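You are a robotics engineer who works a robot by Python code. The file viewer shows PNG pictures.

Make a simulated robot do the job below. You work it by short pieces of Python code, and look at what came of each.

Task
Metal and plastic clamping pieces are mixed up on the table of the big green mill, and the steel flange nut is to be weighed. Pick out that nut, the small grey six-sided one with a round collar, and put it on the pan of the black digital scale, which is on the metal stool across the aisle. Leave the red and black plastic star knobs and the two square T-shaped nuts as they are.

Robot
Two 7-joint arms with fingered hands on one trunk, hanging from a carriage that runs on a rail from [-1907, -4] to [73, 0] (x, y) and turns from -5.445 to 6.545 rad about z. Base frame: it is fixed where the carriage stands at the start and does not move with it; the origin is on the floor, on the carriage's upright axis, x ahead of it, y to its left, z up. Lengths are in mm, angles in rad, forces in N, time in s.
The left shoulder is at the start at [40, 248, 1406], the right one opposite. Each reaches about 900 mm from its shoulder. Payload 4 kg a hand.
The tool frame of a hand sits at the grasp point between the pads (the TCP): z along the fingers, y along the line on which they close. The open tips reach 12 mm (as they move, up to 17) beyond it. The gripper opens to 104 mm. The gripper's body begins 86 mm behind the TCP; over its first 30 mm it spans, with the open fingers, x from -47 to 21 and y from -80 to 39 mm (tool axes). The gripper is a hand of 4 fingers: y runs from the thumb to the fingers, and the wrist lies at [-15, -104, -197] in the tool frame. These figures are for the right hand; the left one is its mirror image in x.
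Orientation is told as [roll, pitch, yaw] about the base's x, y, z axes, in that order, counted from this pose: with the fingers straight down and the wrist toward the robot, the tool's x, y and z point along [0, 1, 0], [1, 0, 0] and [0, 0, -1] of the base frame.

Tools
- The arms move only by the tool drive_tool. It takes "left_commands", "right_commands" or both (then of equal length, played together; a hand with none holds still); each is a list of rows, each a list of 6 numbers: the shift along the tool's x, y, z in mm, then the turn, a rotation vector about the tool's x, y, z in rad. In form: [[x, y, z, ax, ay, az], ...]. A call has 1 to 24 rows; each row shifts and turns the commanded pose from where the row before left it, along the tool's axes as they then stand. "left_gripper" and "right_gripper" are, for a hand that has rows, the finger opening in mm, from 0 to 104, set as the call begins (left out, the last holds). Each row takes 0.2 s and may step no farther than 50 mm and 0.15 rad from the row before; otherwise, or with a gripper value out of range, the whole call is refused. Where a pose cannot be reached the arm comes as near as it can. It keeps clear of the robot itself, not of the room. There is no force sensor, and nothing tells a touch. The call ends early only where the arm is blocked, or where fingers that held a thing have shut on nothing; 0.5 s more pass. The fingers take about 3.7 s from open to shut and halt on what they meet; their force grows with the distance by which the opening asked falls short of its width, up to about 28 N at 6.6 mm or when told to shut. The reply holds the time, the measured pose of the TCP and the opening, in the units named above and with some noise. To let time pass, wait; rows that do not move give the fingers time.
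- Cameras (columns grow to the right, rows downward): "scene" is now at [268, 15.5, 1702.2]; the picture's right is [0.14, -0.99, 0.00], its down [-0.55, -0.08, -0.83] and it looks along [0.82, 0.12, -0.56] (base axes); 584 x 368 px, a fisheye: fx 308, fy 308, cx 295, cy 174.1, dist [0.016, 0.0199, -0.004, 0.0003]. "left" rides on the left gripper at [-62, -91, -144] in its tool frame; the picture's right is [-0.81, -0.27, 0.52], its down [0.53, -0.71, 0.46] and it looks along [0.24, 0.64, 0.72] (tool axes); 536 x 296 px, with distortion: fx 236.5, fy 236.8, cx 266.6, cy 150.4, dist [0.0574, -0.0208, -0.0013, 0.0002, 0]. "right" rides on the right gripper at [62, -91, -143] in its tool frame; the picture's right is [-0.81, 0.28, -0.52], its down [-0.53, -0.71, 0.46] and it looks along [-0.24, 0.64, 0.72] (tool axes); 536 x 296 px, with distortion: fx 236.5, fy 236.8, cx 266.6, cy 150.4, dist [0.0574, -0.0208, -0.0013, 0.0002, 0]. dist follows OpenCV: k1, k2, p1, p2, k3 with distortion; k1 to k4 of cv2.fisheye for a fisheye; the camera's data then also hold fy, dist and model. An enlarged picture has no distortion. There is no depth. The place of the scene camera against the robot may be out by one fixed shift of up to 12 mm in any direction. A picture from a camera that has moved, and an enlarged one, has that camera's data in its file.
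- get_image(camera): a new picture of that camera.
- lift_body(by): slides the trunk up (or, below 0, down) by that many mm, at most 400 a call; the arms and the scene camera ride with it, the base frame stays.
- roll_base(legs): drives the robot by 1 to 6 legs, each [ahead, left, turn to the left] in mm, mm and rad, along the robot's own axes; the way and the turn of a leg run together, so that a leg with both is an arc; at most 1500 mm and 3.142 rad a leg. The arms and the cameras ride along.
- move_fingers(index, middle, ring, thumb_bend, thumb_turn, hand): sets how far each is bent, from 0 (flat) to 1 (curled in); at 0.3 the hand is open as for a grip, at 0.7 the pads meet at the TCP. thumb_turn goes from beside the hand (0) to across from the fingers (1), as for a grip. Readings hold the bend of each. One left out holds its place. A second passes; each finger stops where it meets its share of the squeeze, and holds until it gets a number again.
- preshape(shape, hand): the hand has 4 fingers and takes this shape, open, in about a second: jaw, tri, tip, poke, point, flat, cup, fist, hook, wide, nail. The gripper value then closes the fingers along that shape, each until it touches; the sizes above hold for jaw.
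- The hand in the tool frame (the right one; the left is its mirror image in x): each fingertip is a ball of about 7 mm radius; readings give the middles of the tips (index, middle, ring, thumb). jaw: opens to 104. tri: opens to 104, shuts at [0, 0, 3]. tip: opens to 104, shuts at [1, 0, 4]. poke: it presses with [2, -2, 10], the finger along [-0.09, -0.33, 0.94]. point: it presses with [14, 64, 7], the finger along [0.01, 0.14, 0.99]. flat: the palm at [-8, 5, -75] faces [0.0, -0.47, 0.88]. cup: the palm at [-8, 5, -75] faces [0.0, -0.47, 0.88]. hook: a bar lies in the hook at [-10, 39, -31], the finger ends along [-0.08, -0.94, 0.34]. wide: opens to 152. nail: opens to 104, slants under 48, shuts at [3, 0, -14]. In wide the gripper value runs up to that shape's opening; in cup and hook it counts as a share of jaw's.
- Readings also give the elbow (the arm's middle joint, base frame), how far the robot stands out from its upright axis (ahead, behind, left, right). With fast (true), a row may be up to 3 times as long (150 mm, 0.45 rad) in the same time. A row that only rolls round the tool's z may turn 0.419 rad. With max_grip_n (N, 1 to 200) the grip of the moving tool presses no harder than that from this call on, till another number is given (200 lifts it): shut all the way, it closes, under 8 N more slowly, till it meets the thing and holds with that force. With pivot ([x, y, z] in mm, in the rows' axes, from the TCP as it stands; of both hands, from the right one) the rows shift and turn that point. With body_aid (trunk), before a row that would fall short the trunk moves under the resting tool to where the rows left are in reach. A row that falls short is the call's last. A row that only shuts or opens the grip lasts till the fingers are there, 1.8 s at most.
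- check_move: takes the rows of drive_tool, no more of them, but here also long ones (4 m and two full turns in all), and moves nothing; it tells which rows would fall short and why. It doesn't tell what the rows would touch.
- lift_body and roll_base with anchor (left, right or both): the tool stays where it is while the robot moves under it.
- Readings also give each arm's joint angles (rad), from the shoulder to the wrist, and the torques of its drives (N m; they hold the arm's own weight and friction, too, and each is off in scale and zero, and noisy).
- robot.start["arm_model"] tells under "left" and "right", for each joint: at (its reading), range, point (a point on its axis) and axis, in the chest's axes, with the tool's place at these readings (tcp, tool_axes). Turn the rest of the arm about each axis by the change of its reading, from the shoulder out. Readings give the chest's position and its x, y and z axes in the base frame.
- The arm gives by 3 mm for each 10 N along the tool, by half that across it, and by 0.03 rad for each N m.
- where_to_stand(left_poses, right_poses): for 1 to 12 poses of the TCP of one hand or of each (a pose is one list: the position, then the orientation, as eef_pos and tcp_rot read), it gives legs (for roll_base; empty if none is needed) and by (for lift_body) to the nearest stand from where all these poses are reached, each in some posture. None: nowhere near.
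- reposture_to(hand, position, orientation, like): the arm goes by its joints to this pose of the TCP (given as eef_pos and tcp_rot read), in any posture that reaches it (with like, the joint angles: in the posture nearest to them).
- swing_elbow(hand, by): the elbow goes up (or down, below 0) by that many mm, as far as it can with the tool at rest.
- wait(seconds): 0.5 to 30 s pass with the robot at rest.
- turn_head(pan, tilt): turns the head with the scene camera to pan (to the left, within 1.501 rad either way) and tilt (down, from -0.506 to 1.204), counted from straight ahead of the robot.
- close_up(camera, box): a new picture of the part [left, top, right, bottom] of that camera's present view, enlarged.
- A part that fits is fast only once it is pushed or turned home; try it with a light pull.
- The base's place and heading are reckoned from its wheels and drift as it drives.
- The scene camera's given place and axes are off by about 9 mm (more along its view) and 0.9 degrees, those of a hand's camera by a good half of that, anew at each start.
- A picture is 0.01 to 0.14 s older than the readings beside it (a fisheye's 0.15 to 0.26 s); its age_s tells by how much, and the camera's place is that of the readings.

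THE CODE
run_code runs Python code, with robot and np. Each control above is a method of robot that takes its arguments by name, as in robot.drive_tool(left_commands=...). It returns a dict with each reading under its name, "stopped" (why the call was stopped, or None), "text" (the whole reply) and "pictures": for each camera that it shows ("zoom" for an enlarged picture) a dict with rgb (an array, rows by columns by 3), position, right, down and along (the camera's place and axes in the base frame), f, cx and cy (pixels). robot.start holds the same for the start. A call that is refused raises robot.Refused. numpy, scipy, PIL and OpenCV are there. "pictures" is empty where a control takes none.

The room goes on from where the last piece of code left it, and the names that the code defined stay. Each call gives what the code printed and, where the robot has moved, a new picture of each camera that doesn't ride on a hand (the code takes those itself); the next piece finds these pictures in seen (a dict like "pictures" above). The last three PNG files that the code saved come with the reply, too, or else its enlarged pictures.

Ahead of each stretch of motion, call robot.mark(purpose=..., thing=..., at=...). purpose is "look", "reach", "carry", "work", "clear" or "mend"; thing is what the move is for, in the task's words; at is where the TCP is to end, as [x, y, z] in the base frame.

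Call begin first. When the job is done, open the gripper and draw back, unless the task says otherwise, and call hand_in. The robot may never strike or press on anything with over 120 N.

Request:
begin()

```text
The code runs in /workdir/runs/start0.
time: 0.0
left_eef_pos: [545.8, 327.4, 1348.6]
left_tcp_rot: [0.0, 0.0, 0.001]
left_gripper_width: 103.6
left_shape: jaw
left_bend: [0.3, 0.3, 0.3, 0.3, 0.97]
left_fingertips: [[-6.3, 58.2, 2.7], [10.9, 59.0, 3.6], [28.0, 59.5, -1.0], [0.2, -58.7, 1.8]]
left_joint angles: [1.196, 1.107, -0.726, 1.932, 1.162, -1.599, 0.637]
left_joint torques: [13.86, 3.12, 8.41, 0.87, -0.51, 0.57, 0.1]
left_elbow: [202.5, 528.9, 1366.9]
right_eef_pos: [526.7, -55.2, 1353.3]
right_tcp_rot: [0.0, 0.0, 0.001]
right_gripper_width: 103.6
right_shape: jaw
right_bend: [0.3, 0.3, 0.3, 0.3, 0.97]
right_fingertips: [[6.0, 58.1, 3.5], [-10.7, 59.1, 4.4], [-27.8, 58.7, 0.1], [-0.1, -58.9, 2.1]]
right_joint angles: [1.937, 0.588, -1.578, 1.892, -1.843, 1.492, -1.826]
right_joint torques: [19.49, -1.16, 7.26, -2.34, -0.63, 0.14, -0.02]
right_elbow: [307.2, -403.4, 1508.5]
trunk travel left (down, up): [-528.0, 235.0]
robot x, y, heading: [-2.0, -2.7, -0.003]
stands out: [622.0, 94.0, 610.0, 464.0]
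chest position: [0.8, -1.0, 1405.8]
chest axes: [[1.0, 0.0, 0.0], [0.0, 1.0, 0.0], [0.0, 0.0, 1.0]]
head pan, tilt: [0.143, 0.595]
at 0 s; pictures: scene
```

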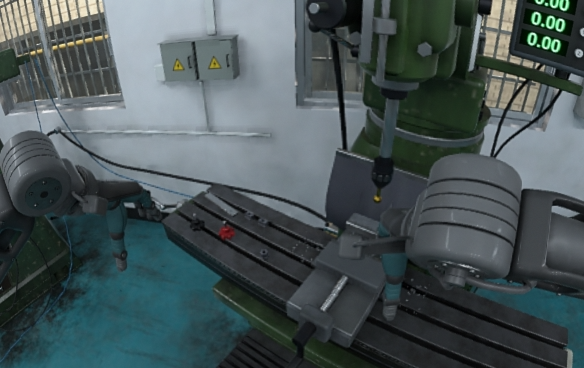

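```python
import json
from PIL import Image
print(robot.start.keys())
print(robot.start['arm_model'])
s=robot.start['pictures']['scene']
print({k:v for k,v in s.items() if k!='rgb'})
z=robot.close_up(camera='scene',box=[170,180,310,280])
print(z['text'])
zz=z['pictures']['zoom']
print({k:v for k,v in zz.items() if k!='rgb'}, zz['rgb'].shape)
Image.fromarray(zz['rgb']).save('z0.png')
for c in ['left','right']:
    r=robot.get_image(camera=c)
    p=r['pictures'][c]
    print({k:v for k,v in p.items() if k!='rgb'})
    Image.fromarray(p['rgb']).resize((1072,592),Image.LANCZOS).save(c+'0.png')
```

```text
dict_keys(['stopped', 'text', 'time', 'left_eef_pos', 'left_tcp_rot', 'left_gripper_width', 'left_shape', 'left_bend', 'left_fingertips', 'left_joint angles', 'left_joint torques', 'left_elbow', 'right_eef_pos', 'right_tcp_rot', 'right_gripper_width', 'right_shape', 'right_bend', 'right_fingertips', 'right_joint angles', 'right_joint torques', 'right_elbow', 'trunk travel left (down, up)', 'robot x, y, heading', 'stands out', 'chest position', 'chest axes', 'head pan, tilt', 'pictures', 'arm_model'])
{'left': {'at': [1.19555, 1.10654, -0.72571, 1.93278, 1.16204, -1.59837, 0.63792], 'range': [[-1.15192, 2.96706], [-0.40143, 2.56563], [-2.56563, 2.56563], [0.03491, 2.51327], [-2.86234, 2.86234], [-2.00713, 2.00713], [-3.00197, 3.00197]], 'point': [[40.0, 176.5, 0.0], [40.0, 248.3, 0.0], [80.6, 335.3, -16.0], [200.6, 529.3, -38.5], [291.9, 484.9, 18.9], [441.4, 342.7, 139.7], [474.4, 342.7, 95.8]], 'axis': [[0.0, -1.0, 0.0], [0.3664, 0.0, 0.9304], [-0.4166, -0.8941, 0.1641], [0.3791, -0.3349, -0.8626], [-0.6252, 0.5946, -0.5056], [-0.4753, -0.8039, -0.3575], [-0.6015, 0.0004, 0.7989]], 'slides': [False, False, False, False, False, False, False], 'tcp': [545.7, 327.6, -57.6],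 'tool_axes': [[-0.0005, 1.0, -0.0008], [1.0, 0.0005, -0.0004], [-0.0004, -0.0008, -1.0]]}, 'right': {'at': [1.93732, 0.58748, -1.57725, 1.89211, -1.84272, 1.49226, -1.82544], 'range': [[-1.15192, 2.96706], [-0.40143, 2.56563], [-2.56563, 2.56563], [0.03491, 2.51327], [-2.86234, 2.86234], [-2.00713, 2.00713], [-3.00197, 3.00197]], 'point': [[40.0, -176.5, 0.0], [40.0, -248.3, 0.0], [115.6, -302.2, 29.1], [308.1, -402.5, 102.8], [363.7, -302.1, 123.3], [422.9, -71.4, 144.4], [456.0, -71.4, 100.5]], 'axis': [[0.0, -1.0, 0.0], [0.3584, 0.0, -0.9336], [0.7771, -0.5542, 0.2984], [-0.3551, 0.0054, 0.9348], [0.2478, 0.9648, 0.0885], [-0.7729, 0.2519, -0.5823], [0.6018, 0.0, -0.7987]], 'slides': [False, False, False, False, False, False, False], 'tcp': [527.4, -56.4, -52.8], 'tool_axes': [[0.0, 1.0, 0.0], [1.0, 0.0, -0.0001], [-0.0001, 0.0, -1.0]]}}
{'position': array([ 268. ,   15.5, 1702.2]), 'right': array([ 0.1421, -0.9898,  0.    ]), 'down': array([-0.5543, -0.0796, -0.8285]), 'along': array([ 0.8201,  0.1178, -0.56  ]), 'f': 308.0, 'cx': 295.0, 'cy': 174.1, 'fy': 308.0, 'dist': array([ 0.016 ,  0.0199, -0.004 ,  0.0003]), 'model': 'fisheye', 'age_s': 0.224}
3.82 times; it has an f, cx and cy of its own
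{'position': array([ 268. ,   15.5, 1702.2]), 'right': array([ 0.1421, -0.9898,  0.    ]), 'down': array([-0.5543, -0.0796, -0.8285]), 'along': array([ 0.8201,  0.1178, -0.56  ]), 'f': 1176.6, 'cx': 524.4, 'cy': 58.4, 'age_s': 0.224} (584, 584, 3)
{'position': array([ 454.9,  264.6, 1492.2]), 'right': array([-0.2739, -0.8119, -0.5155]), 'down': array([-0.7143,  0.5307, -0.4561]), 'along': array([ 0.6439,  0.2434, -0.7253]), 'f': 236.5, 'cx': 266.6, 'cy': 150.4, 'fy': 236.8, 'dist': array([ 0.0574, -0.0208, -0.0013,  0.0002,  0.    ]), 'model': 'radial', 'age_s': 0.073}
{'position': array([ 435.5,    7.1, 1496.5]), 'right': array([ 0.2755, -0.8098,  0.518 ]), 'down': array([-0.714 , -0.5332, -0.4537]), 'along': array([ 0.6436, -0.2448, -0.7251]), 'f': 236.5, 'cx': 266.6, 'cy': 150.4, 'fy': 236.8, 'dist': array([ 0.0574, -0.0208, -0.0013,  0.0002,  0.    ]), 'model': 'radial', 'age_s': 0.076}
at 0 s; pictures: z0.png, left0.png, right0.png
```

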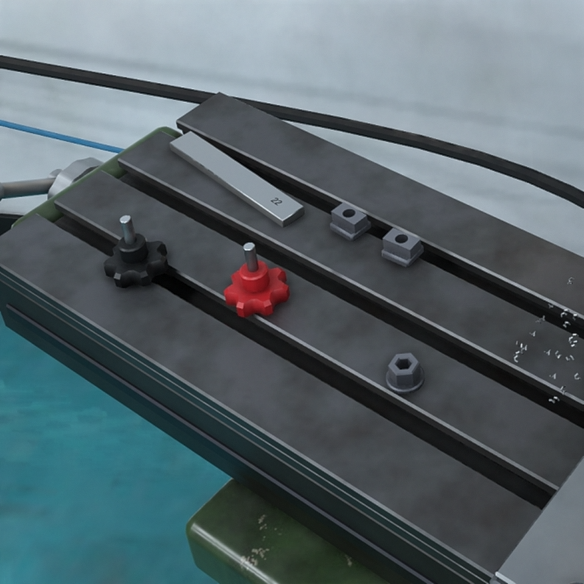

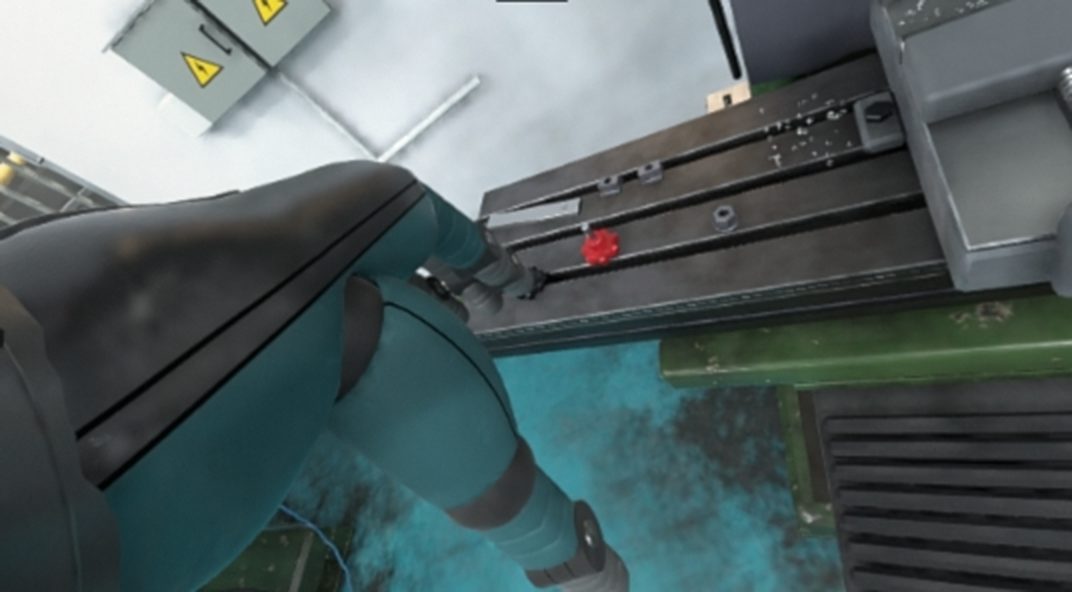

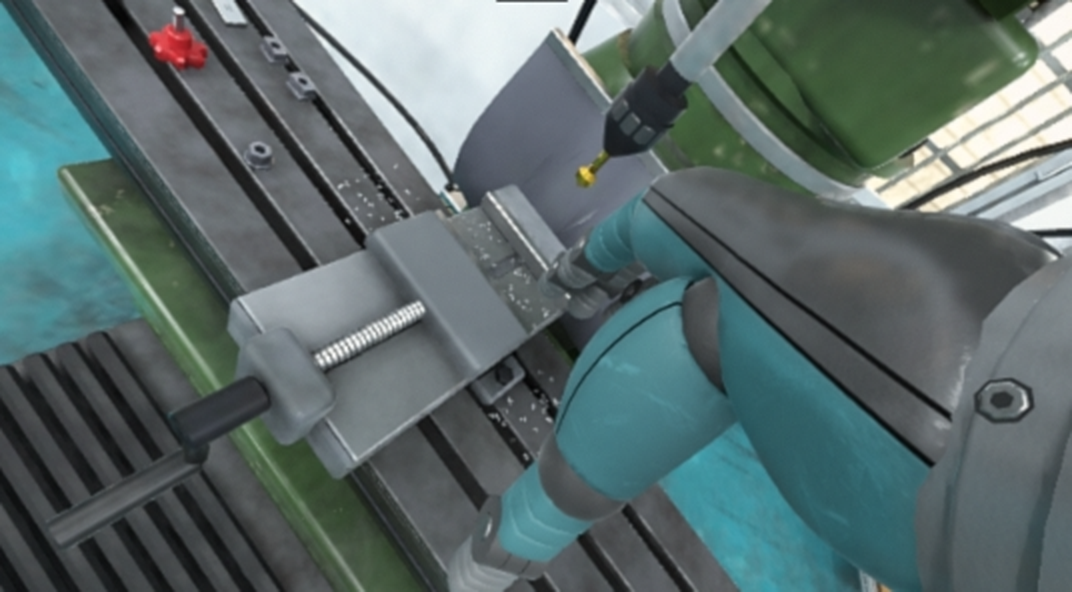

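```python
import cv2
from scipy.spatial.transform import Rotation as Rot
def ray(p,u,v):
    m=p.get('model')
    K=np.array([[p['f'],0,p['cx']],[0,p.get('fy',p['f']),p['cy']],[0,0,1.]])
    pt=np.array([[[u,v]]],float)
    if m=='fisheye':
        x,y=cv2.fisheye.undistortPoints(pt,K,np.array(p['dist'],float)).ravel()
    elif m=='radial':
        x,y=cv2.undistortPoints(pt,K,np.array(p['dist'],float)).ravel()
    else:
        x=(u-p['cx'])/p['f']; y=(v-p['cy'])/p['f']
    d=np.array(p['along'])+x*np.array(p['right'])+y*np.array(p['down'])
    return np.array(p['position'],float),d/np.linalg.norm(d)
def proj(p,X):
    X=np.atleast_2d(np.array(X,float))-np.array(p['position'])
    c=np.stack([X@p['right'],X@p['down'],X@p['along']],1)
    K=np.array([[p['f'],0,p['cx']],[0,p.get('fy',p['f']),p['cy']],[0,0,1.]])
    m=p.get('model')
    if m=='fisheye':
        return cv2.fisheye.projectPoints(c.reshape(-1,1,3),np.zeros(3),np.zeros(3),K,np.array(p['dist'],float))[0].reshape(-1,2)
    if m=='radial':
        return cv2.projectPoints(c,np.zeros(3),np.zeros(3),K,np.array(p['dist'],float))[0].reshape(-1,2)
    return c[:,:2]/c[:,2:]*p['f']+[p['cx'],p['cy']]
def tri(rays):
    A=np.zeros((3,3));b=np.zeros(3)
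    for o,d in rays:
        M=np.eye(3)-np.outer(d,d);A+=M;b+=M@o
    X=np.linalg.solve(A,b)
    return X,[round(float(np.linalg.norm(np.cross(X-o,d))),1) for o,d in rays]
def onz(p,u,v,z):
    o,d=ray(p,u,v);return o+d*(z-o[2])/d[2]
def zoom(cam,box,name):
    p=robot.close_up(camera=cam,box=box)['pictures']['zoom']
    Image.fromarray(p['rgb']).save(name+'.png')
    print(name,p['rgb'].shape,p['f'])
    return p
zs=zoom('scene',[215,200,295,280],'zs')
zl=zoom('left',[290,75,380,130],'zl')
zr=zoom('right',[70,0,190,95],'zr')
```

```text
zs (584, 584, 3) 2078.1
zl (294, 536, 3) 1268.3
zr (294, 536, 3) 746.4
at 0 s; pictures: zs.png, zl.png, zr.png
```

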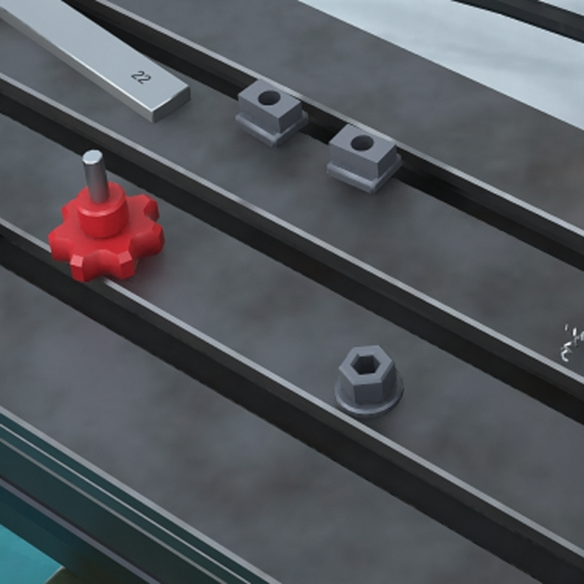

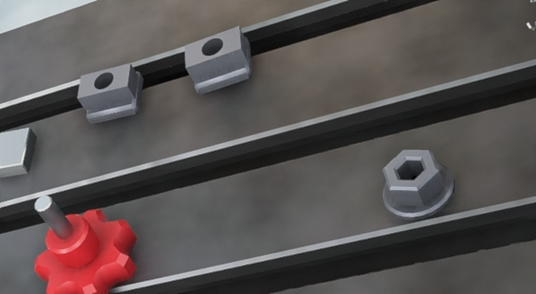

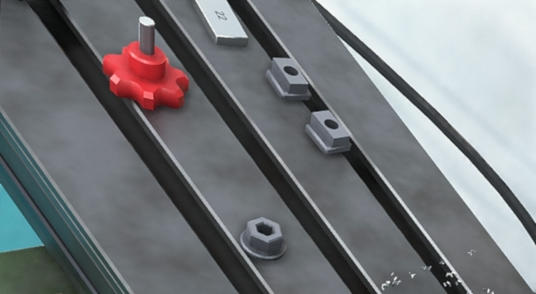

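```python
feat={'nut':[(366.5,363),(409.5,169.5),(264,228)],'t1':[(269,98),(103,80),(291,70.5)],'t2':[(361,143),(212,46.5),(331,124)],'redtop':[(93,157),(43,203),(146.5,21)]}
for k,v in feat.items():
    R=[ray(p,*uv) for p,uv in zip([zs,zl,zr],v)]
    print(k,tri(R),'| LR',tri(R[1:]),'| SL',tri(R[:2]),'| SR',tri([R[0],R[2]]))
```

```text
nut (array([ 771.92538451,  178.08218507, 1094.53742201]), [14.6, 4.9, 9.8]) | LR (array([ 764.01969172,  182.3015455 , 1095.14527176]), [2.1, 2.1]) | SL (array([ 793.25958698,  175.67037717, 1074.70183021]), [8.3, 8.3]) | SR (array([ 692.005961  ,  142.85871648, 1193.36801532]), [8.3, 8.3])
t1 (array([ 913.95748043,  252.63310347, 1090.55512231]), [14.0, 3.2, 10.8]) | LR (array([ 902.05067159,  254.54893077, 1093.10694533]), [3.2, 3.2]) | SL (array([ 945.0217915 ,  254.2355473 , 1068.72059289]), [7.0, 7.0]) | SR (array([ 867.67309481,  230.96938598, 1133.96137269]), [11.6, 11.6])
t2 (array([ 890.25941977,  206.42957947, 1091.6382845 ]), [14.4, 3.5, 10.9]) | LR (array([ 878.40588982,  209.14607106, 1094.26618767]), [3.1, 3.1]) | SL (array([ 917.13726594,  205.29966588, 1072.63259122]), [7.5, 7.5]) | SR (array([ 832.87493568,  183.77337599, 1147.44989012]), [11.6, 11.6])
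redtop (array([ 834.01078042,  299.57204725, 1125.03257051]), [13.2, 3.8, 9.5]) | LR (array([ 826.12479185,  301.84517163, 1124.98286203]), [2.8, 2.8]) | SL (array([ 864.71378955,  305.14099733, 1100.60416218]), [6.8, 6.8]) | SR (array([ 796.15045512,  274.29758967, 1163.96830131]), [10.1, 10.1])
at 0 s; pictures: none, as the robot has not moved
```

```python
from PIL import ImageDraw
def crop(p,box,name,k=8,grid=10):
    im=Image.fromarray(p['rgb']).crop(box).resize(((box[2]-box[0])*k,(box[3]-box[1])*k),Image.BICUBIC)
    d=ImageDraw.Draw(im)
    for u in range((box[0]//grid+1)*grid,box[2],grid):
        x=(u-box[0]+.5)*k; d.line([x,0,x,8],fill='yellow'); d.text((x+2,8),str(u),fill='yellow')
    for v in range((box[1]//grid+1)*grid,box[3],grid):
        y=(v-box[1]+.5)*k; d.line([0,y,8,y],fill='yellow'); d.text((10,y-5),str(v),fill='yellow')
    im.save(name+'.png'); return im
crop(zs,(320,330,420,430),'c1',7)
crop(zl,(370,135,470,235),'c2',7)
zs2=zoom('scene',[260,110,480,368],'zs2')
```

```text
zs2 (584, 584, 3) 547.9
at 0 s; pictures: c1.png, c2.png, zs2.png
```

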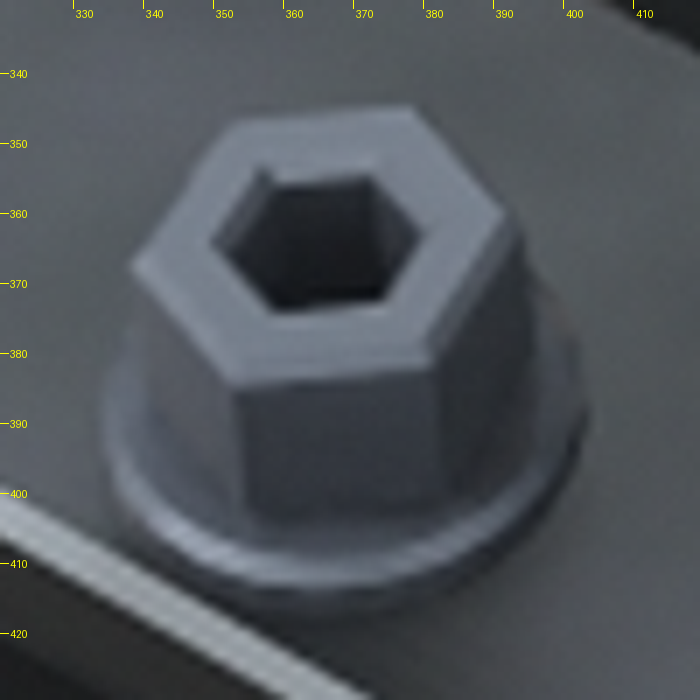

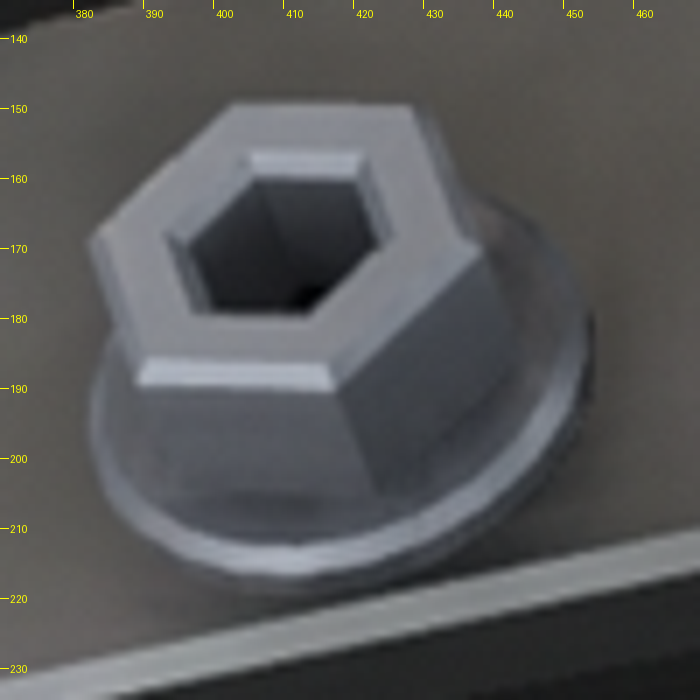

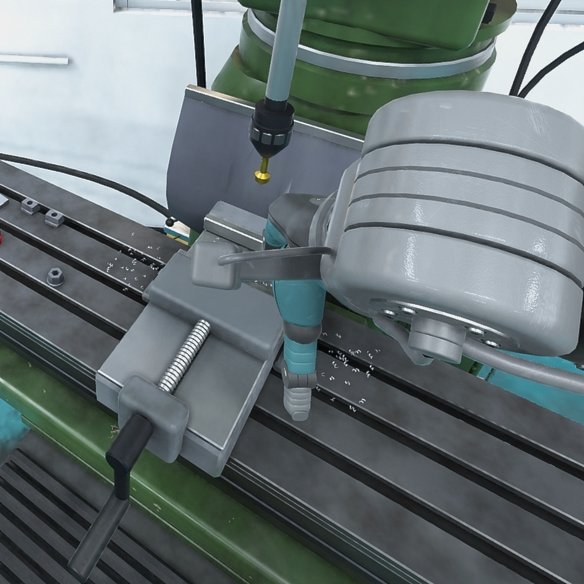

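```python
np.set_printoptions(precision=1,suppress=True)
hexl=[(403,149),(430,149.5),(438.5,170),(417,189),(389,188),(382,168.5)]
hexs=[(352.5,347),(378.5,344.5),(393,361),(381,381.5),(353,384.5),(338,367)]
for p,h in ((zl,hexl),(zs,hexs)):
    P=np.array([onz(p,u,v,1094) for u,v in h]);c=P.mean(0)
    print(c,np.linalg.norm(P-c,axis=1),np.degrees(np.arctan2(*(P-c)[:,[1,0]].T)))
col=np.array([onz(zl,u,v,1079) for u,v in [(382.5,195),(388,209),(410,217),(435,208),(450,192),(453,180),(445,167)]])
A=np.c_[2*col[:,:2],np.ones(len(col))];sol=np.linalg.lstsq(A,(col[:,:2]**2).sum(1),rcond=None)[0];print('collar',sol[:2],np.sqrt(sol[2]+sol[0]**2+sol[1]**2))
a=onz(zl,130,287,1077);b=onz(zl,535,196,1077);print('slot edge',a,b,np.degrees(np.arctan2(*(a-b)[[1,0]])))
r0=robot.get_image(camera='right')['pictures']['right']
l0=robot.get_image(camera='left')['pictures']['left']
for n,us,ur in [('cutter',(262,180),(585/2,180/2)),('vise corner',(98,372),(232/2,300/2)),('crank end',(78,572),(55/2,532/2)),('jaw corner',(218,202),(490/2,192/2)),('mov jaw',(178,251),(370/2,235/2))]:
    print(n,tri([ray(zs2,*us),ray(r0,*ur)]))
print('vise corner LR',tri([ray(l0,968/2,250/2),ray(r0,116,150)]))
R0=np.array([[0,1,0],[1,0,0],[0,0,-1.]]).T
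def Rm(rpy): return Rot.from_euler('xyz',rpy).as_matrix()@R0
def rel(p0,Ra,p1,Rb):
    return list(Ra.T@(np.array(p1,float)-np.array(p0,float)))+list(Rot.from_matrix(Ra.T@Rb).as_rotvec())
st=robot.start
for yaw in [0,-0.3,-0.8,0.25,1.1]:
    r=robot.check_move(left_commands=[rel(st['left_eef_pos'],Rm(st['left_tcp_rot']),[765,182,1088],Rm([0,0,yaw]))])
    print(yaw,r['text'])
```

```text
[ 767.8  181.5 1094. ] [10.2 10.1 10.4 10.1 10.1 10.2] [ -16.6  -75.  -136.6  164.3  103.5   45. ]
[ 787.   171.2 1094. ] [10.3 10.4 10.2 10.5 10.6 10.5] [  43.   -14.   -73.2 -134.8  165.9  105.8]
collar [769.9 181.1] 12.676928849004039
slot edge [ 807.9  292.3 1077. ] [ 740.   152.3 1077. ] 64.14868153829717
cutter (array([1001.9, -127.5, 1128.1]), [3.6, 3.6])
vise corner (array([ 543.2,   66.8, 1257.3]), [0.0, 0.0])
crank end (array([ 442.5,   75.6, 1125.1]), [7.2, 7.2])
jaw corner (array([ 274.8,   15.6, 1665. ]), [23.8, 23.8])
mov jaw (array([ 392.8,    5.6, 1562.9]), [9.2, 9.2])
vise corner LR (array([ 601.1,   97.6, 1134.9]), [2.5, 2.5])
0 every row is in reach
left fingertips at the last pose, as now bent (base frame): [[823.0, 176.0, 1085.0], [824.0, 193.0, 1084.0], [825.0, 210.0, 1088.0], [706.0, 182.0, 1086.0]]
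-0.3 every row is in reach
left fingertips at the last pose, as now bent (base frame): [[818.0, 159.0, 1085.0], [824.0, 175.0, 1084.0], [830.0, 191.0, 1088.0], [708.0, 199.0, 1086.0]]
-0.8 every row is in reach
left fingertips at the last pose, as now bent (base frame): [[801.0, 136.0, 1085.0], [814.0, 147.0, 1084.0], [827.0, 158.0, 1088.0], [724.0, 224.0, 1086.0]]
0.25 every row is in reach
left fingertips at the last pose, as now bent (base frame): [[822.0, 190.0, 1085.0], [819.0, 207.0, 1084.0], [816.0, 224.0, 1088.0], [708.0, 167.0, 1086.0]]
1.1 left hand would fall short: row 1 (row 1: the arm is stretched; short by 13.0 mm and 0.035 rad; no clear posture reaches the last pose from here; it does with the tool turned by [-0.244, -0.471, 0.0] rad about the base axes; with body_aid the robot looks for a place from which the rows are in reach)
left fingertips at the last pose, as now bent (base frame): [[796.0, 231.0, 1085.0], [782.0, 239.0, 1084.0], [767.0, 248.0, 1088.0], [738.0, 129.0, 1086.0]]
at 0 s; pictures: scene
```

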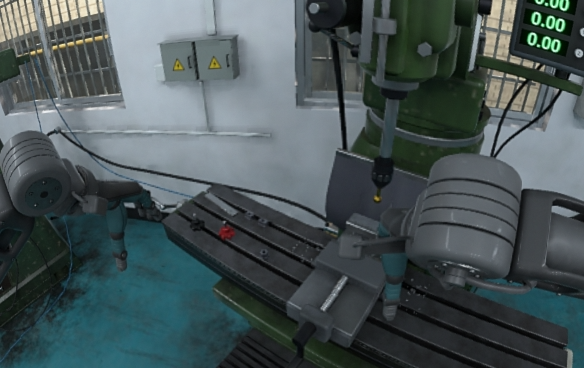

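```python
from scipy.spatial.transform import Slerp
last=robot.start
def pose(r,h='left'): return np.array(r[h+'_eef_pos'],float),Rm(r[h+'_tcp_rot'])
def path_rows(p0,Ra,pts,Rb,step=35,astep=0.11,nmin=2,ease=True):
    P=np.array([p0]+list(pts),float)
    # Bezier through control points, resampled by length
    t=np.linspace(0,1,400);from math import comb
    n=len(P)-1
    C=sum(comb(n,i)*((1-t)**(n-i)*t**i)[:,None]*P[i] for i in range(n+1))
    L=np.r_[0,np.cumsum(np.linalg.norm(np.diff(C,axis=0),axis=1))]+t*1e-6
    ang=np.linalg.norm(Rot.from_matrix(Ra.T@Rb).as_rotvec())
    N=int(max(nmin,np.ceil(1.3*L[-1]/step),np.ceil(1.3*ang/astep)))
    u=np.linspace(0,1,N+1)
    if ease: u=0.5*u+0.5*(1-np.cos(np.pi*u))/2
    Q=np.stack([np.interp(u*L[-1],L,C[:,k]) for k in range(3)],1)
    Rs=Slerp([0,1],Rot.from_matrix([Ra,Rb]))(np.clip(u,0,1)).as_matrix()
    return [[float(x) for x in rel(Q[i],Rs[i],Q[i+1],Rs[i+1])] for i in range(N)]
def show(r,h='left'):
    for k in ['stopped','time',h+'_eef_pos',h+'_tcp_rot',h+'_gripper_width',h+'_bend',h+'_fingertips',h+'_joint angles',h+'_joint torques',h+'_elbow','robot x, y, heading','chest position','stands out']:
        print(k,r.get(k))
robot.mark(purpose='reach',thing='steel flange nut',at=[766,182,1091])
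r=robot.preshape(shape='tip',hand='left'); show(r)
l1=robot.get_image(camera='left'); l1r=r
cmdp,cmdR=np.array([545.7,327.5,1348.5]),Rm([0,0,0])
tp,tR=np.array([762,182,1160.]),Rm([0,0,0.25])
rows=path_rows(cmdp,cmdR,[[740,196,1270],tp],tR,step=42)
print(len(rows),robot.check_move(left_commands=rows)['text'])
r=robot.drive_tool(left_commands=rows,left_gripper=40); show(r); last=r
cmdp,cmdR=tp,tR
l2=robot.get_image(camera='left'); l2r=r
Image.fromarray(l1['pictures']['left']['rgb']).resize((1072,592),Image.LANCZOS).save('l1.png')
Image.fromarray(l2['pictures']['left']['rgb']).resize((1072,592),Image.LANCZOS).save('l2.png')
```

```text
stopped None
time 0.9
left_eef_pos [545.8, 327.5, 1348.7]
left_tcp_rot [0.0, 0.0, 0.001]
left_gripper_width 103.2
left_bend [0.31, 0.9, 0.93, 0.3, 0.97]
left_fingertips [[-1.0, 58.3, 3.2], [9.0, -4.2, -43.7], [25.0, -6.6, -52.0], [0.2, -58.7, 1.8]]
left_joint angles [1.196, 1.107, -0.726, 1.932, 1.162, -1.599, 0.639]
left_joint torques [14.5, 3.36, 8.38, 0.83, -0.45, 0.49, 0.03]
left_elbow [202.5, 528.9, 1366.9]
robot x, y, heading [-2.0, -2.7, -0.003]
chest position [0.8, -1.0, 1405.8]
stands out [613.0, 94.0, 610.0, 464.0]
11 every row is in reach
left fingertips at the last pose, as now bent (base frame): [[818.0, 196.0, 1157.0], [756.0, 190.0, 1203.0], [749.0, 204.0, 1212.0], [705.0, 167.0, 1158.0]]
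stopped None
time 3.7
left_eef_pos [762.3, 181.0, 1159.4]
left_tcp_rot [-0.003, -0.002, 0.252]
left_gripper_width 40.9
left_bend [0.54, 0.93, 0.95, 0.55, 1.0]
left_fingertips [[0.3, 27.1, 3.8], [8.5, -4.2, -47.2], [25.5, -7.2, -55.2], [-0.2, -27.4, 3.9]]
left_joint angles [1.241, 0.33, -1.052, 0.995, 0.616, -1.267, 0.834]
left_joint torques [22.89, 0.49, 6.62, 4.73, -0.64, 0.3, 0.01]
left_elbow [346.2, 327.3, 1316.6]
robot x, y, heading [-2.0, -2.7, -0.003]
chest position [0.8, -1.0, 1405.7]
stands out [814.0, 94.0, 410.0, 464.0]
at 4 s; pictures: scene, l1.png, l2.png
```

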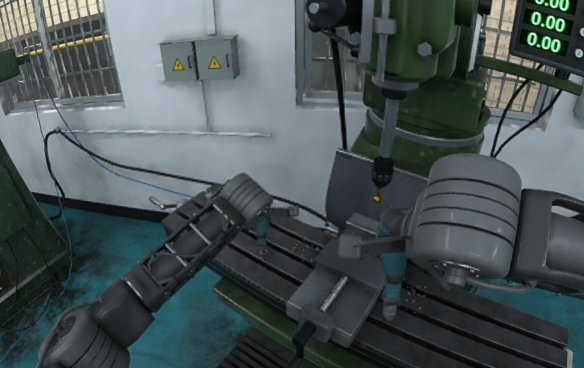

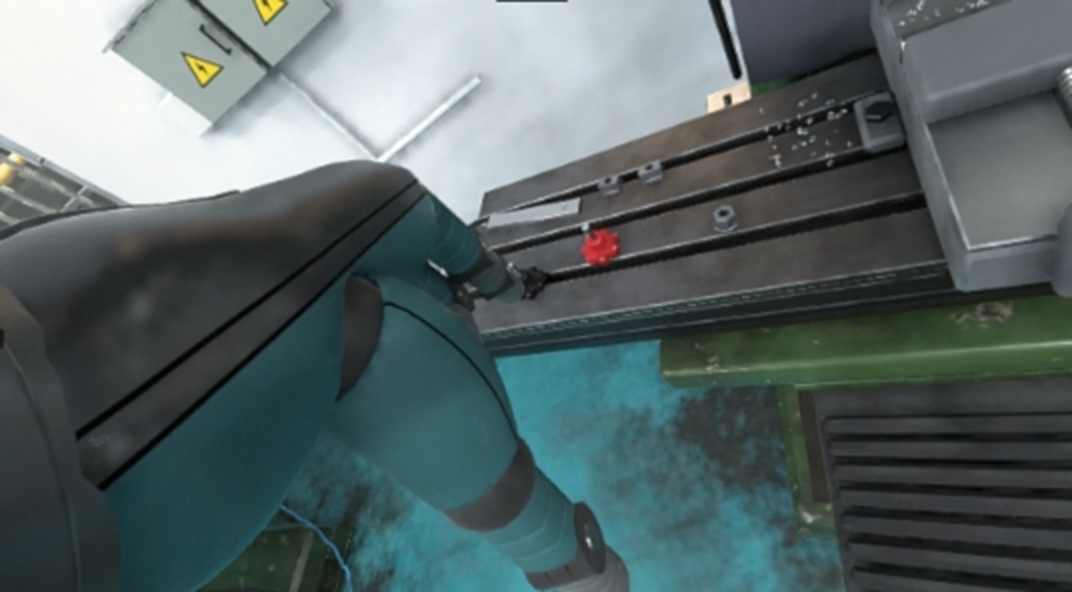

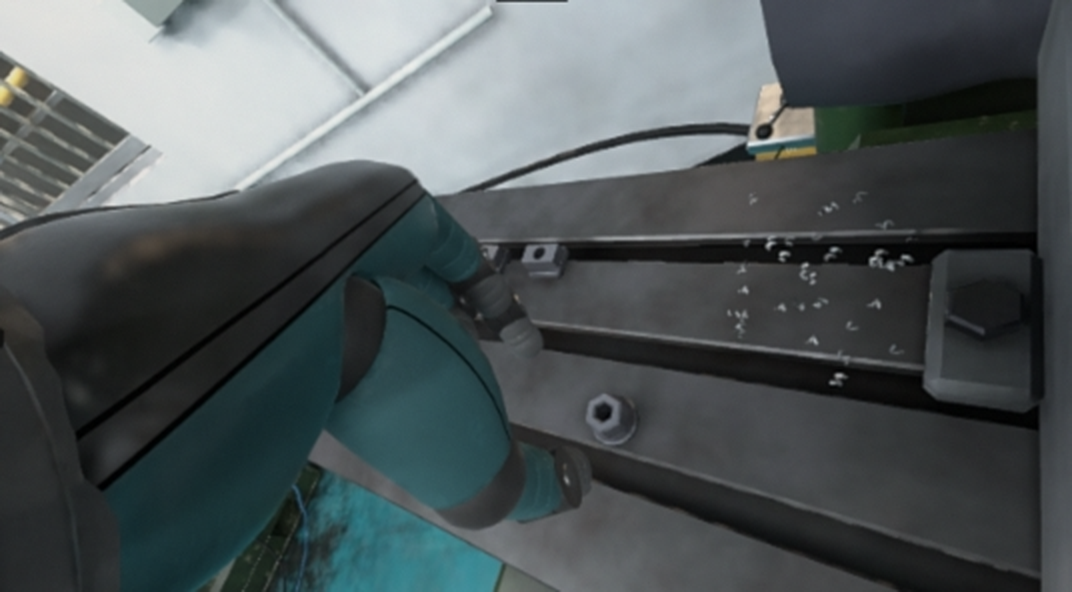

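```python
zl2=zoom('left',[220,110,360,260],'zl2')
zl3=zoom('left',[260,185,350,235],'zl3')
zr2=zoom('right',[70,0,190,95],'zr2')
zs3=zoom('scene',[225,195,305,275],'zs3')
def tips(r,h='left'):
    p,R=pose(r,h); return p+np.array(r[h+'_fingertips'])@R.T
def overlay(p,pts,name,rad=7,k=2):
    im=Image.fromarray(p['rgb']);im=im.resize((im.width*k,im.height*k),Image.BICUBIC);d=ImageDraw.Draw(im)
    for X in np.atleast_2d(pts):
        u,v=(proj(p,X)[0]+.5)*k; rr=rad*p['f']/((X-p['position'])@p['along'])*k
        d.ellipse([u-rr,v-rr,u+rr,v+rr],outline='yellow');d.ellipse([u-1,v-1,u+1,v+1],fill='red')
    im.save(name+'.png')
T=tips(last)[[0,3]]
overlay(zl2,T,'o1');overlay(zr2,T,'o2')
crop(zl3,(170,50,370,250),'c3',4,20)
```

```text
zl2 (294, 536, 3) 466.8
zl3 (294, 536, 3) 1396.8
zr2 (294, 536, 3) 746.4
zs3 (584, 584, 3) 2108.3
at 4 s; pictures: o1.png, o2.png, c3.png
```

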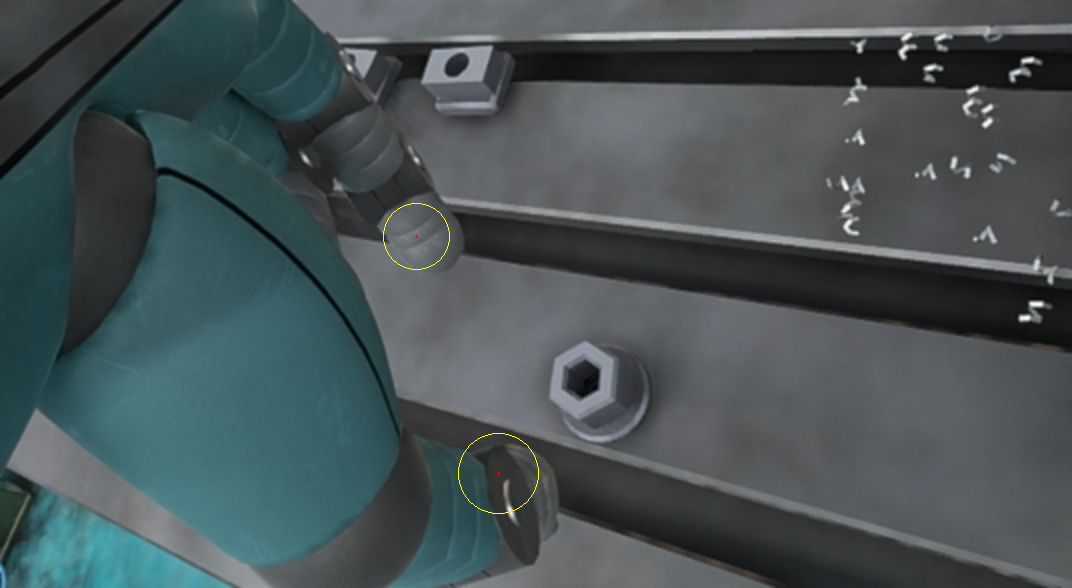

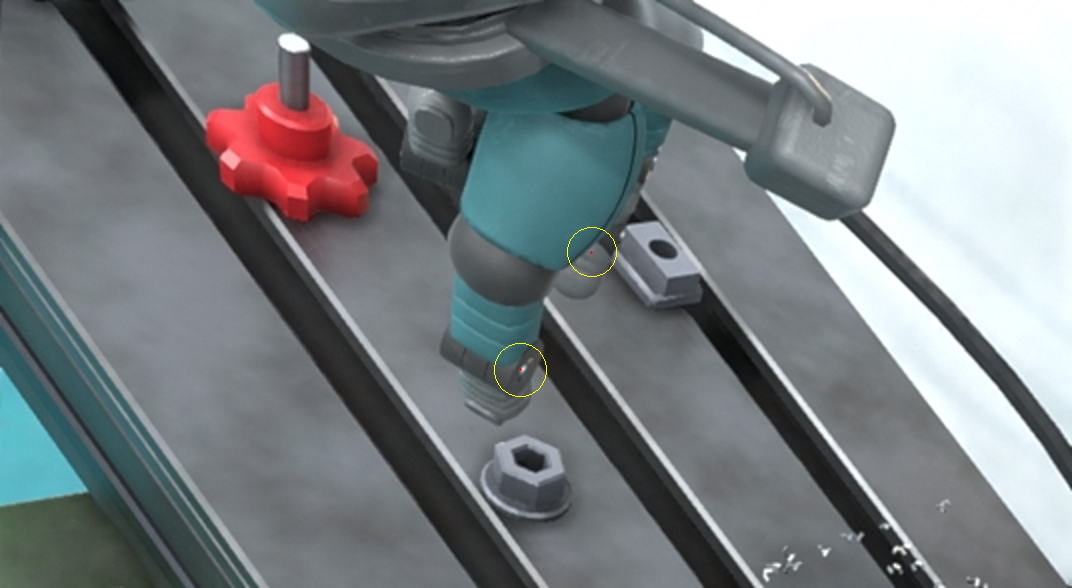

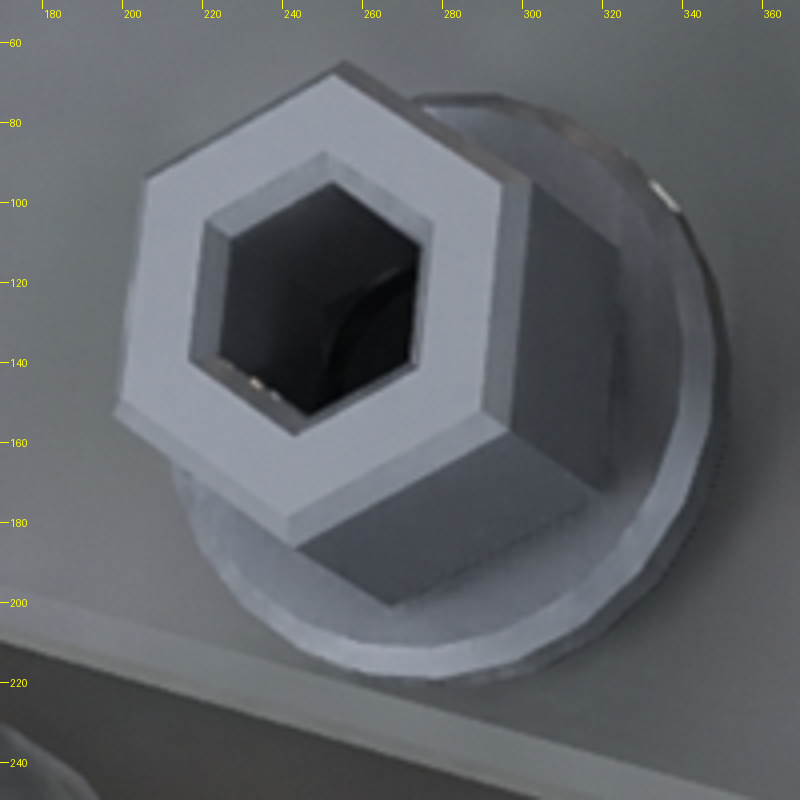

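```python
print('LL nut',tri([ray(zl,409,168),ray(zl3,247.3,122.4)]))
print('LL t2',tri([ray(zl,212,46.5),ray(zl2,227.7,32.2)]))
print('LR nut',tri([ray(zr2,264,228),ray(zl3,247.3,122.4)]))
overlay(zs3,T,'o3')
zl4=zoom('left',[220,140,310,190],'zl4');overlay(zl4,T,'o4')
zr4=zoom('right',[90,35,180,85],'zr4');overlay(zr4,T,'o5')
import os
for n in ['o3','o4','o5']: Image.open(n+'.png').save(n+'b.png')
```

```text
LL nut (array([ 774.6,  180.8, 1088.1]), [1.4, 1.4])
LL t2 (array([ 890.4,  208.1, 1089.3]), [1.5, 1.5])
LR nut (array([ 785.2,  192.7, 1065.1]), [2.0, 2.0])
zl4 (294, 536, 3) 1390.1
zr4 (294, 536, 3) 1399.0
at 4 s; pictures: o3b.png, o4b.png, o5b.png
```

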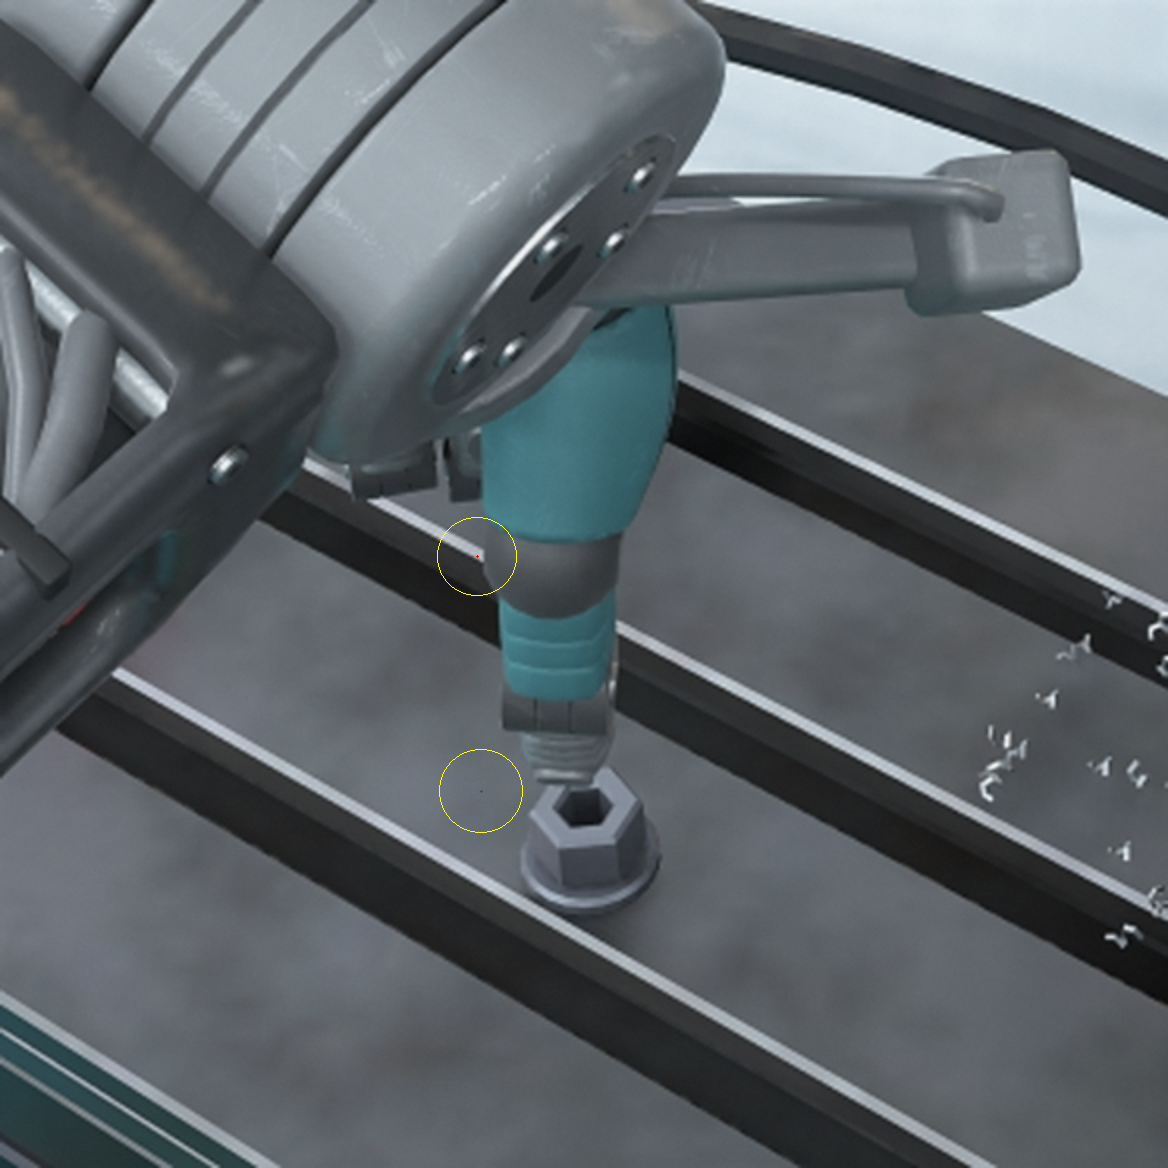

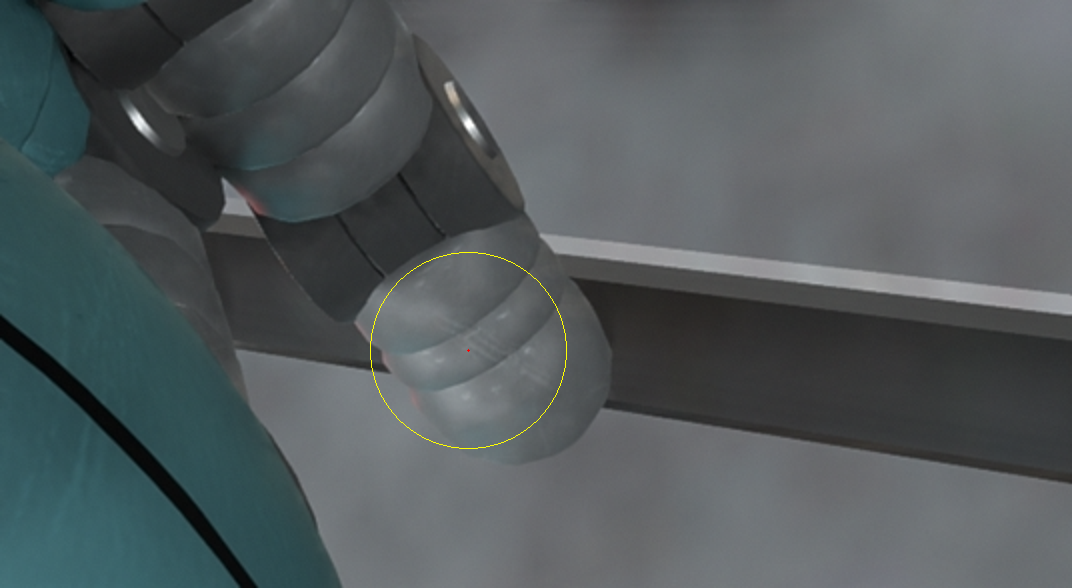

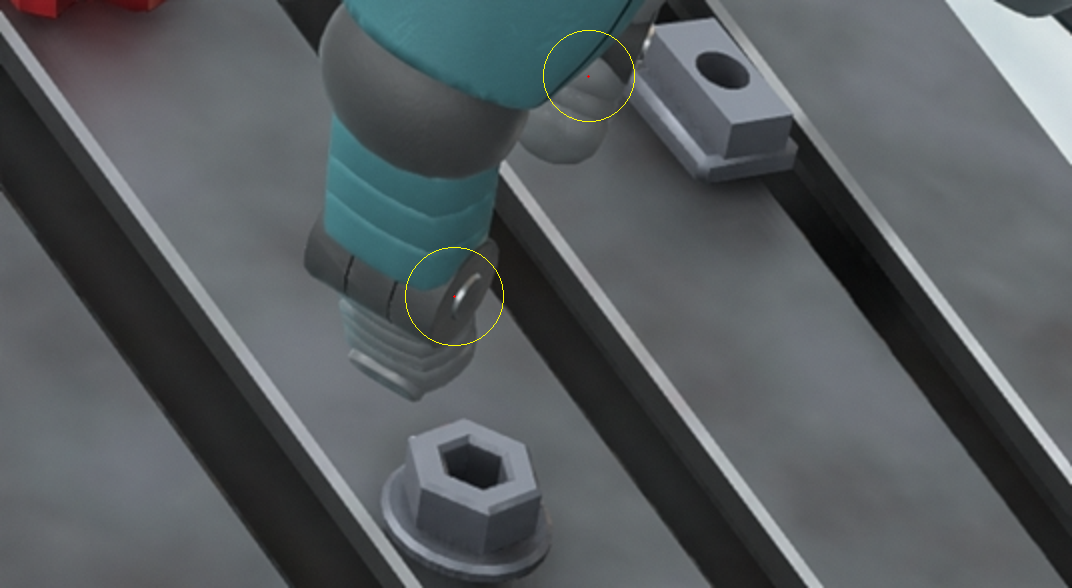

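```python
from scipy.optimize import least_squares
def corr(p,e):
    q=dict(p);B=np.array([p['right'],p['down'],p['along']]).T
    q['position']=np.array(p['position'])+B@e[:3]
    B2=B@Rot.from_rotvec(e[3:]).as_matrix()
    q['right'],q['down'],q['along']=B2.T
    return q
h=lambda u,v:(u/2-.5,v/2-.5)
obs=[] # cam, pic, name or point, uv, sigma(mm)
for k,v in feat.items():
    for c,p,uv in zip('slr',[zs,zl,zr],v):
        if k=='nut': uv={'s':(365.3,362.7),'l':(409,167.5),'r':(264,227.5)}[c]
        obs.append((c,p,k,uv,0.8))
obs+=[('l',zl3,'nut',(247.3,122.4),.5),('l',zl2,'t2',(227.7,32.2),.6),('r',zr4,'nut',h(472,461),.7),('r',zr4,'t2',h(723,70),.7),('s',zs3,'nut',h(585,805),.8),
('l',zl4,T[0],h(510,362),.8),('l',zl2,T[1],h(518,487),1.5),('r',zr4,T[0],h(564,118),1.),('r',zr4,T[1],h(425,342),1.5),('s',zs3,T[1],h(566,738),1.5)]
def BA(obs,init):
    names=list(init)
    def res(x):
        E={c:x[6*i:6*i+6] for i,c in enumerate('slr')}
        out=[]
        for c,p,k,uv,s in obs:
            X=x[18+3*names.index(k):21+3*names.index(k)] if isinstance(k,str) else k
            q=corr(p,E[c]);dep=(X-q['position'])@q['along']
            out+=list((proj(q,X)[0]-uv)*dep/p['f']/s)
        for c,(a,b) in zip('slr',[(8,.01),(3,.0055),(3,.0055)]):
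            out+=list(E[c][:3]/a)+list(E[c][3:]/b)
        return np.array(out)
    x0=np.r_[np.zeros(18),np.concatenate([init[n] for n in names])]
    s=least_squares(res,x0,x_scale='jac');cov=np.linalg.inv(s.jac.T@s.jac);sd=np.sqrt(np.diag(cov))
    E={c:s.x[6*i:6*i+6] for i,c in enumerate('slr')}
    for c in E: print(c,E[c][:3],np.degrees(E[c][3:]).round(2).tolist())
    P={}
    for i,n in enumerate(names): P[n]=s.x[18+3*i:21+3*i];print(n,P[n],sd[18+3*i:21+3*i])
    print(s.fun)
    return E,P
init={'nut':[770,182,1090],'t1':[905,254,1090],'t2':[885,208,1090],'redtop':[830,300,1122]}
E,P=BA(obs,init)
q=corr(zl3,E['l'])
hx=np.array([onz(q,u,v,P['nut'][2]-.8) for u,v in [(256,64),(302.5,94.5),(297.5,157),(243,186.5),(198,152.5),(206,93)]]);c=hx.mean(0)
print(c,np.linalg.norm(hx-c,axis=1),np.degrees(np.arctan2(*(hx-c)[:,[1,0]].T)))
for z in range(1068,1082,2):
    col=np.array([onz(q,u,v,z) for u,v in [(212,166),(225,195),(250,214),(280,218.5),(310,209),(337,181),(348,140),(338,102),(320,84)]])
    A=np.c_[2*col[:,:2],np.ones(len(col))];sol=np.linalg.lstsq(A,(col[:,:2]**2).sum(1),rcond=None)[0];print(z,'collar',sol[:2],round(np.sqrt(sol[2]+sol[0]**2+sol[1]**2),1),onz(q,267,201,z)-hx[3])
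```

```text
s [-10.    4.8   1.4] [-0.41, -0.28, 0.48]
l [-2.  -0.2  3.3] [-0.05, -0.42, -0.15]
r [ 2.6 -2.3 -0.6] [0.48, 0.33, 0.06]
nut [ 777.6  185.9 1088.6] [1.4 1.1 2.1]
t1 [ 918.7  260.7 1086.9] [2.9 1.6 2.9]
t2 [ 895.1  214.2 1087.8] [2.2 1.4 2.4]
redtop [ 839.3  308.4 1120.4] [2.3 1.6 2.4]
[-0.6 -0.1 -0.1 -0.3  0.6  0.7  0.3 -0.1  0.   0.2 -0.2 -0.1  0.2  0.
 -0.3 -0.2  0.1 -0.3  0.2  0.2 -0.2 -0.1 -0.1 -0.  -0.4  0.4  0.6  0.6
  0.7 -0.   0.1 -0.3 -0.4  0.2  0.4 -0.6 -0.1 -0.7 -1.   0.1 -0.4 -0.3
  0.4 -0.2 -1.2  0.6  0.2 -0.7 -0.5  0.8 -0.7 -0.1  1.1 -0.2 -1.3 -0.5
  0.9 -0.8 -0.2  1.5  1.1  0.2]
[ 777.7  185.6 1087.8] [10.5 10.4 10.6 10.6 10.5 10.4] [ -15.   -75.4 -135.5  164.5  104.2   44.1]
1068 collar [780.6 188.5] 13.4 [  3.4   3.8 -19.8]
1070 collar [779.9 187.8] 13.3 [  2.8   3.  -17.8]
1072 collar [779.1 187.1] 13.2 [  2.1   2.3 -15.8]
1074 collar [778.4 186.3] 13.1 [  1.4   1.5 -13.8]
1076 collar [777.6 185.6] 13.0 [  0.7   0.7 -11.8]
1078 collar [776.8 184.8] 12.8 [ 0.  -0.  -9.8]
1080 collar [776.1 184.1] 12.7 [-0.6 -0.8 -7.8]
at 4 s; pictures: none, as the robot has not moved
```

```python
robot.mark(purpose='reach',thing='steel flange nut',at=[777.6,185.8,1088])
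tp=np.array([777.4,186.6,1089.5])
rows=path_rows(cmdp,cmdR,[[777,186.5,1130],tp],cmdR,step=20)
r=robot.drive_tool(left_commands=rows,left_gripper=32); show(r); last=r; cmdp=tp
T2=tips(last)[[0,3]];print(T2)
zl5=zoom('left',[225,160,335,230],'zl5');overlay(corr(zl5,E['l']),np.vstack([T2,P['nut']]),'o1')
zr5=zoom('right',[90,45,180,95],'zr5');overlay(corr(zr5,E['r']),np.vstack([T2,P['nut']]),'o2')
zs5=zoom('scene',[225,210,305,290],'zs5');overlay(corr(zs5,E['s']),np.vstack([T2,P['nut']]),'o3',k=1)
for n in ['o1','o2','o3']: Image.open(n+'.png').save(n+'b.png')
```

```text
stopped None
time 5.2
left_eef_pos [777.3, 186.4, 1090.2]
left_tcp_rot [-0.003, -0.002, 0.253]
left_gripper_width 29.8
left_bend [0.57, 0.93, 0.95, 0.58, 1.0]
left_fingertips [[0.2, 23.1, 4.1], [8.5, -4.2, -47.2], [25.3, -6.9, -56.5], [-0.5, -23.1, 2.8]]
left_joint angles [1.183, 0.253, -1.059, 0.799, 0.574, -1.1, 0.805]
left_joint torques [23.65, 0.56, 4.93, 4.88, -0.55, 0.46, 0.02]
left_elbow [342.1, 303.3, 1301.3]
robot x, y, heading [-2.0, -2.7, -0.003]
chest position [0.8, -1.0, 1405.7]
stands out [825.0, 94.0, 385.0, 464.0]
[[ 799.6  192.4 1086.1]
 [ 755.1  180.1 1087.4]]
zl5 (294, 536, 3) 998.6
zr5 (294, 536, 3) 1396.8
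zs5 (584, 584, 3) 2058.5
at 5 s; pictures: scene, o1b.png, o2b.png, o3b.png
```

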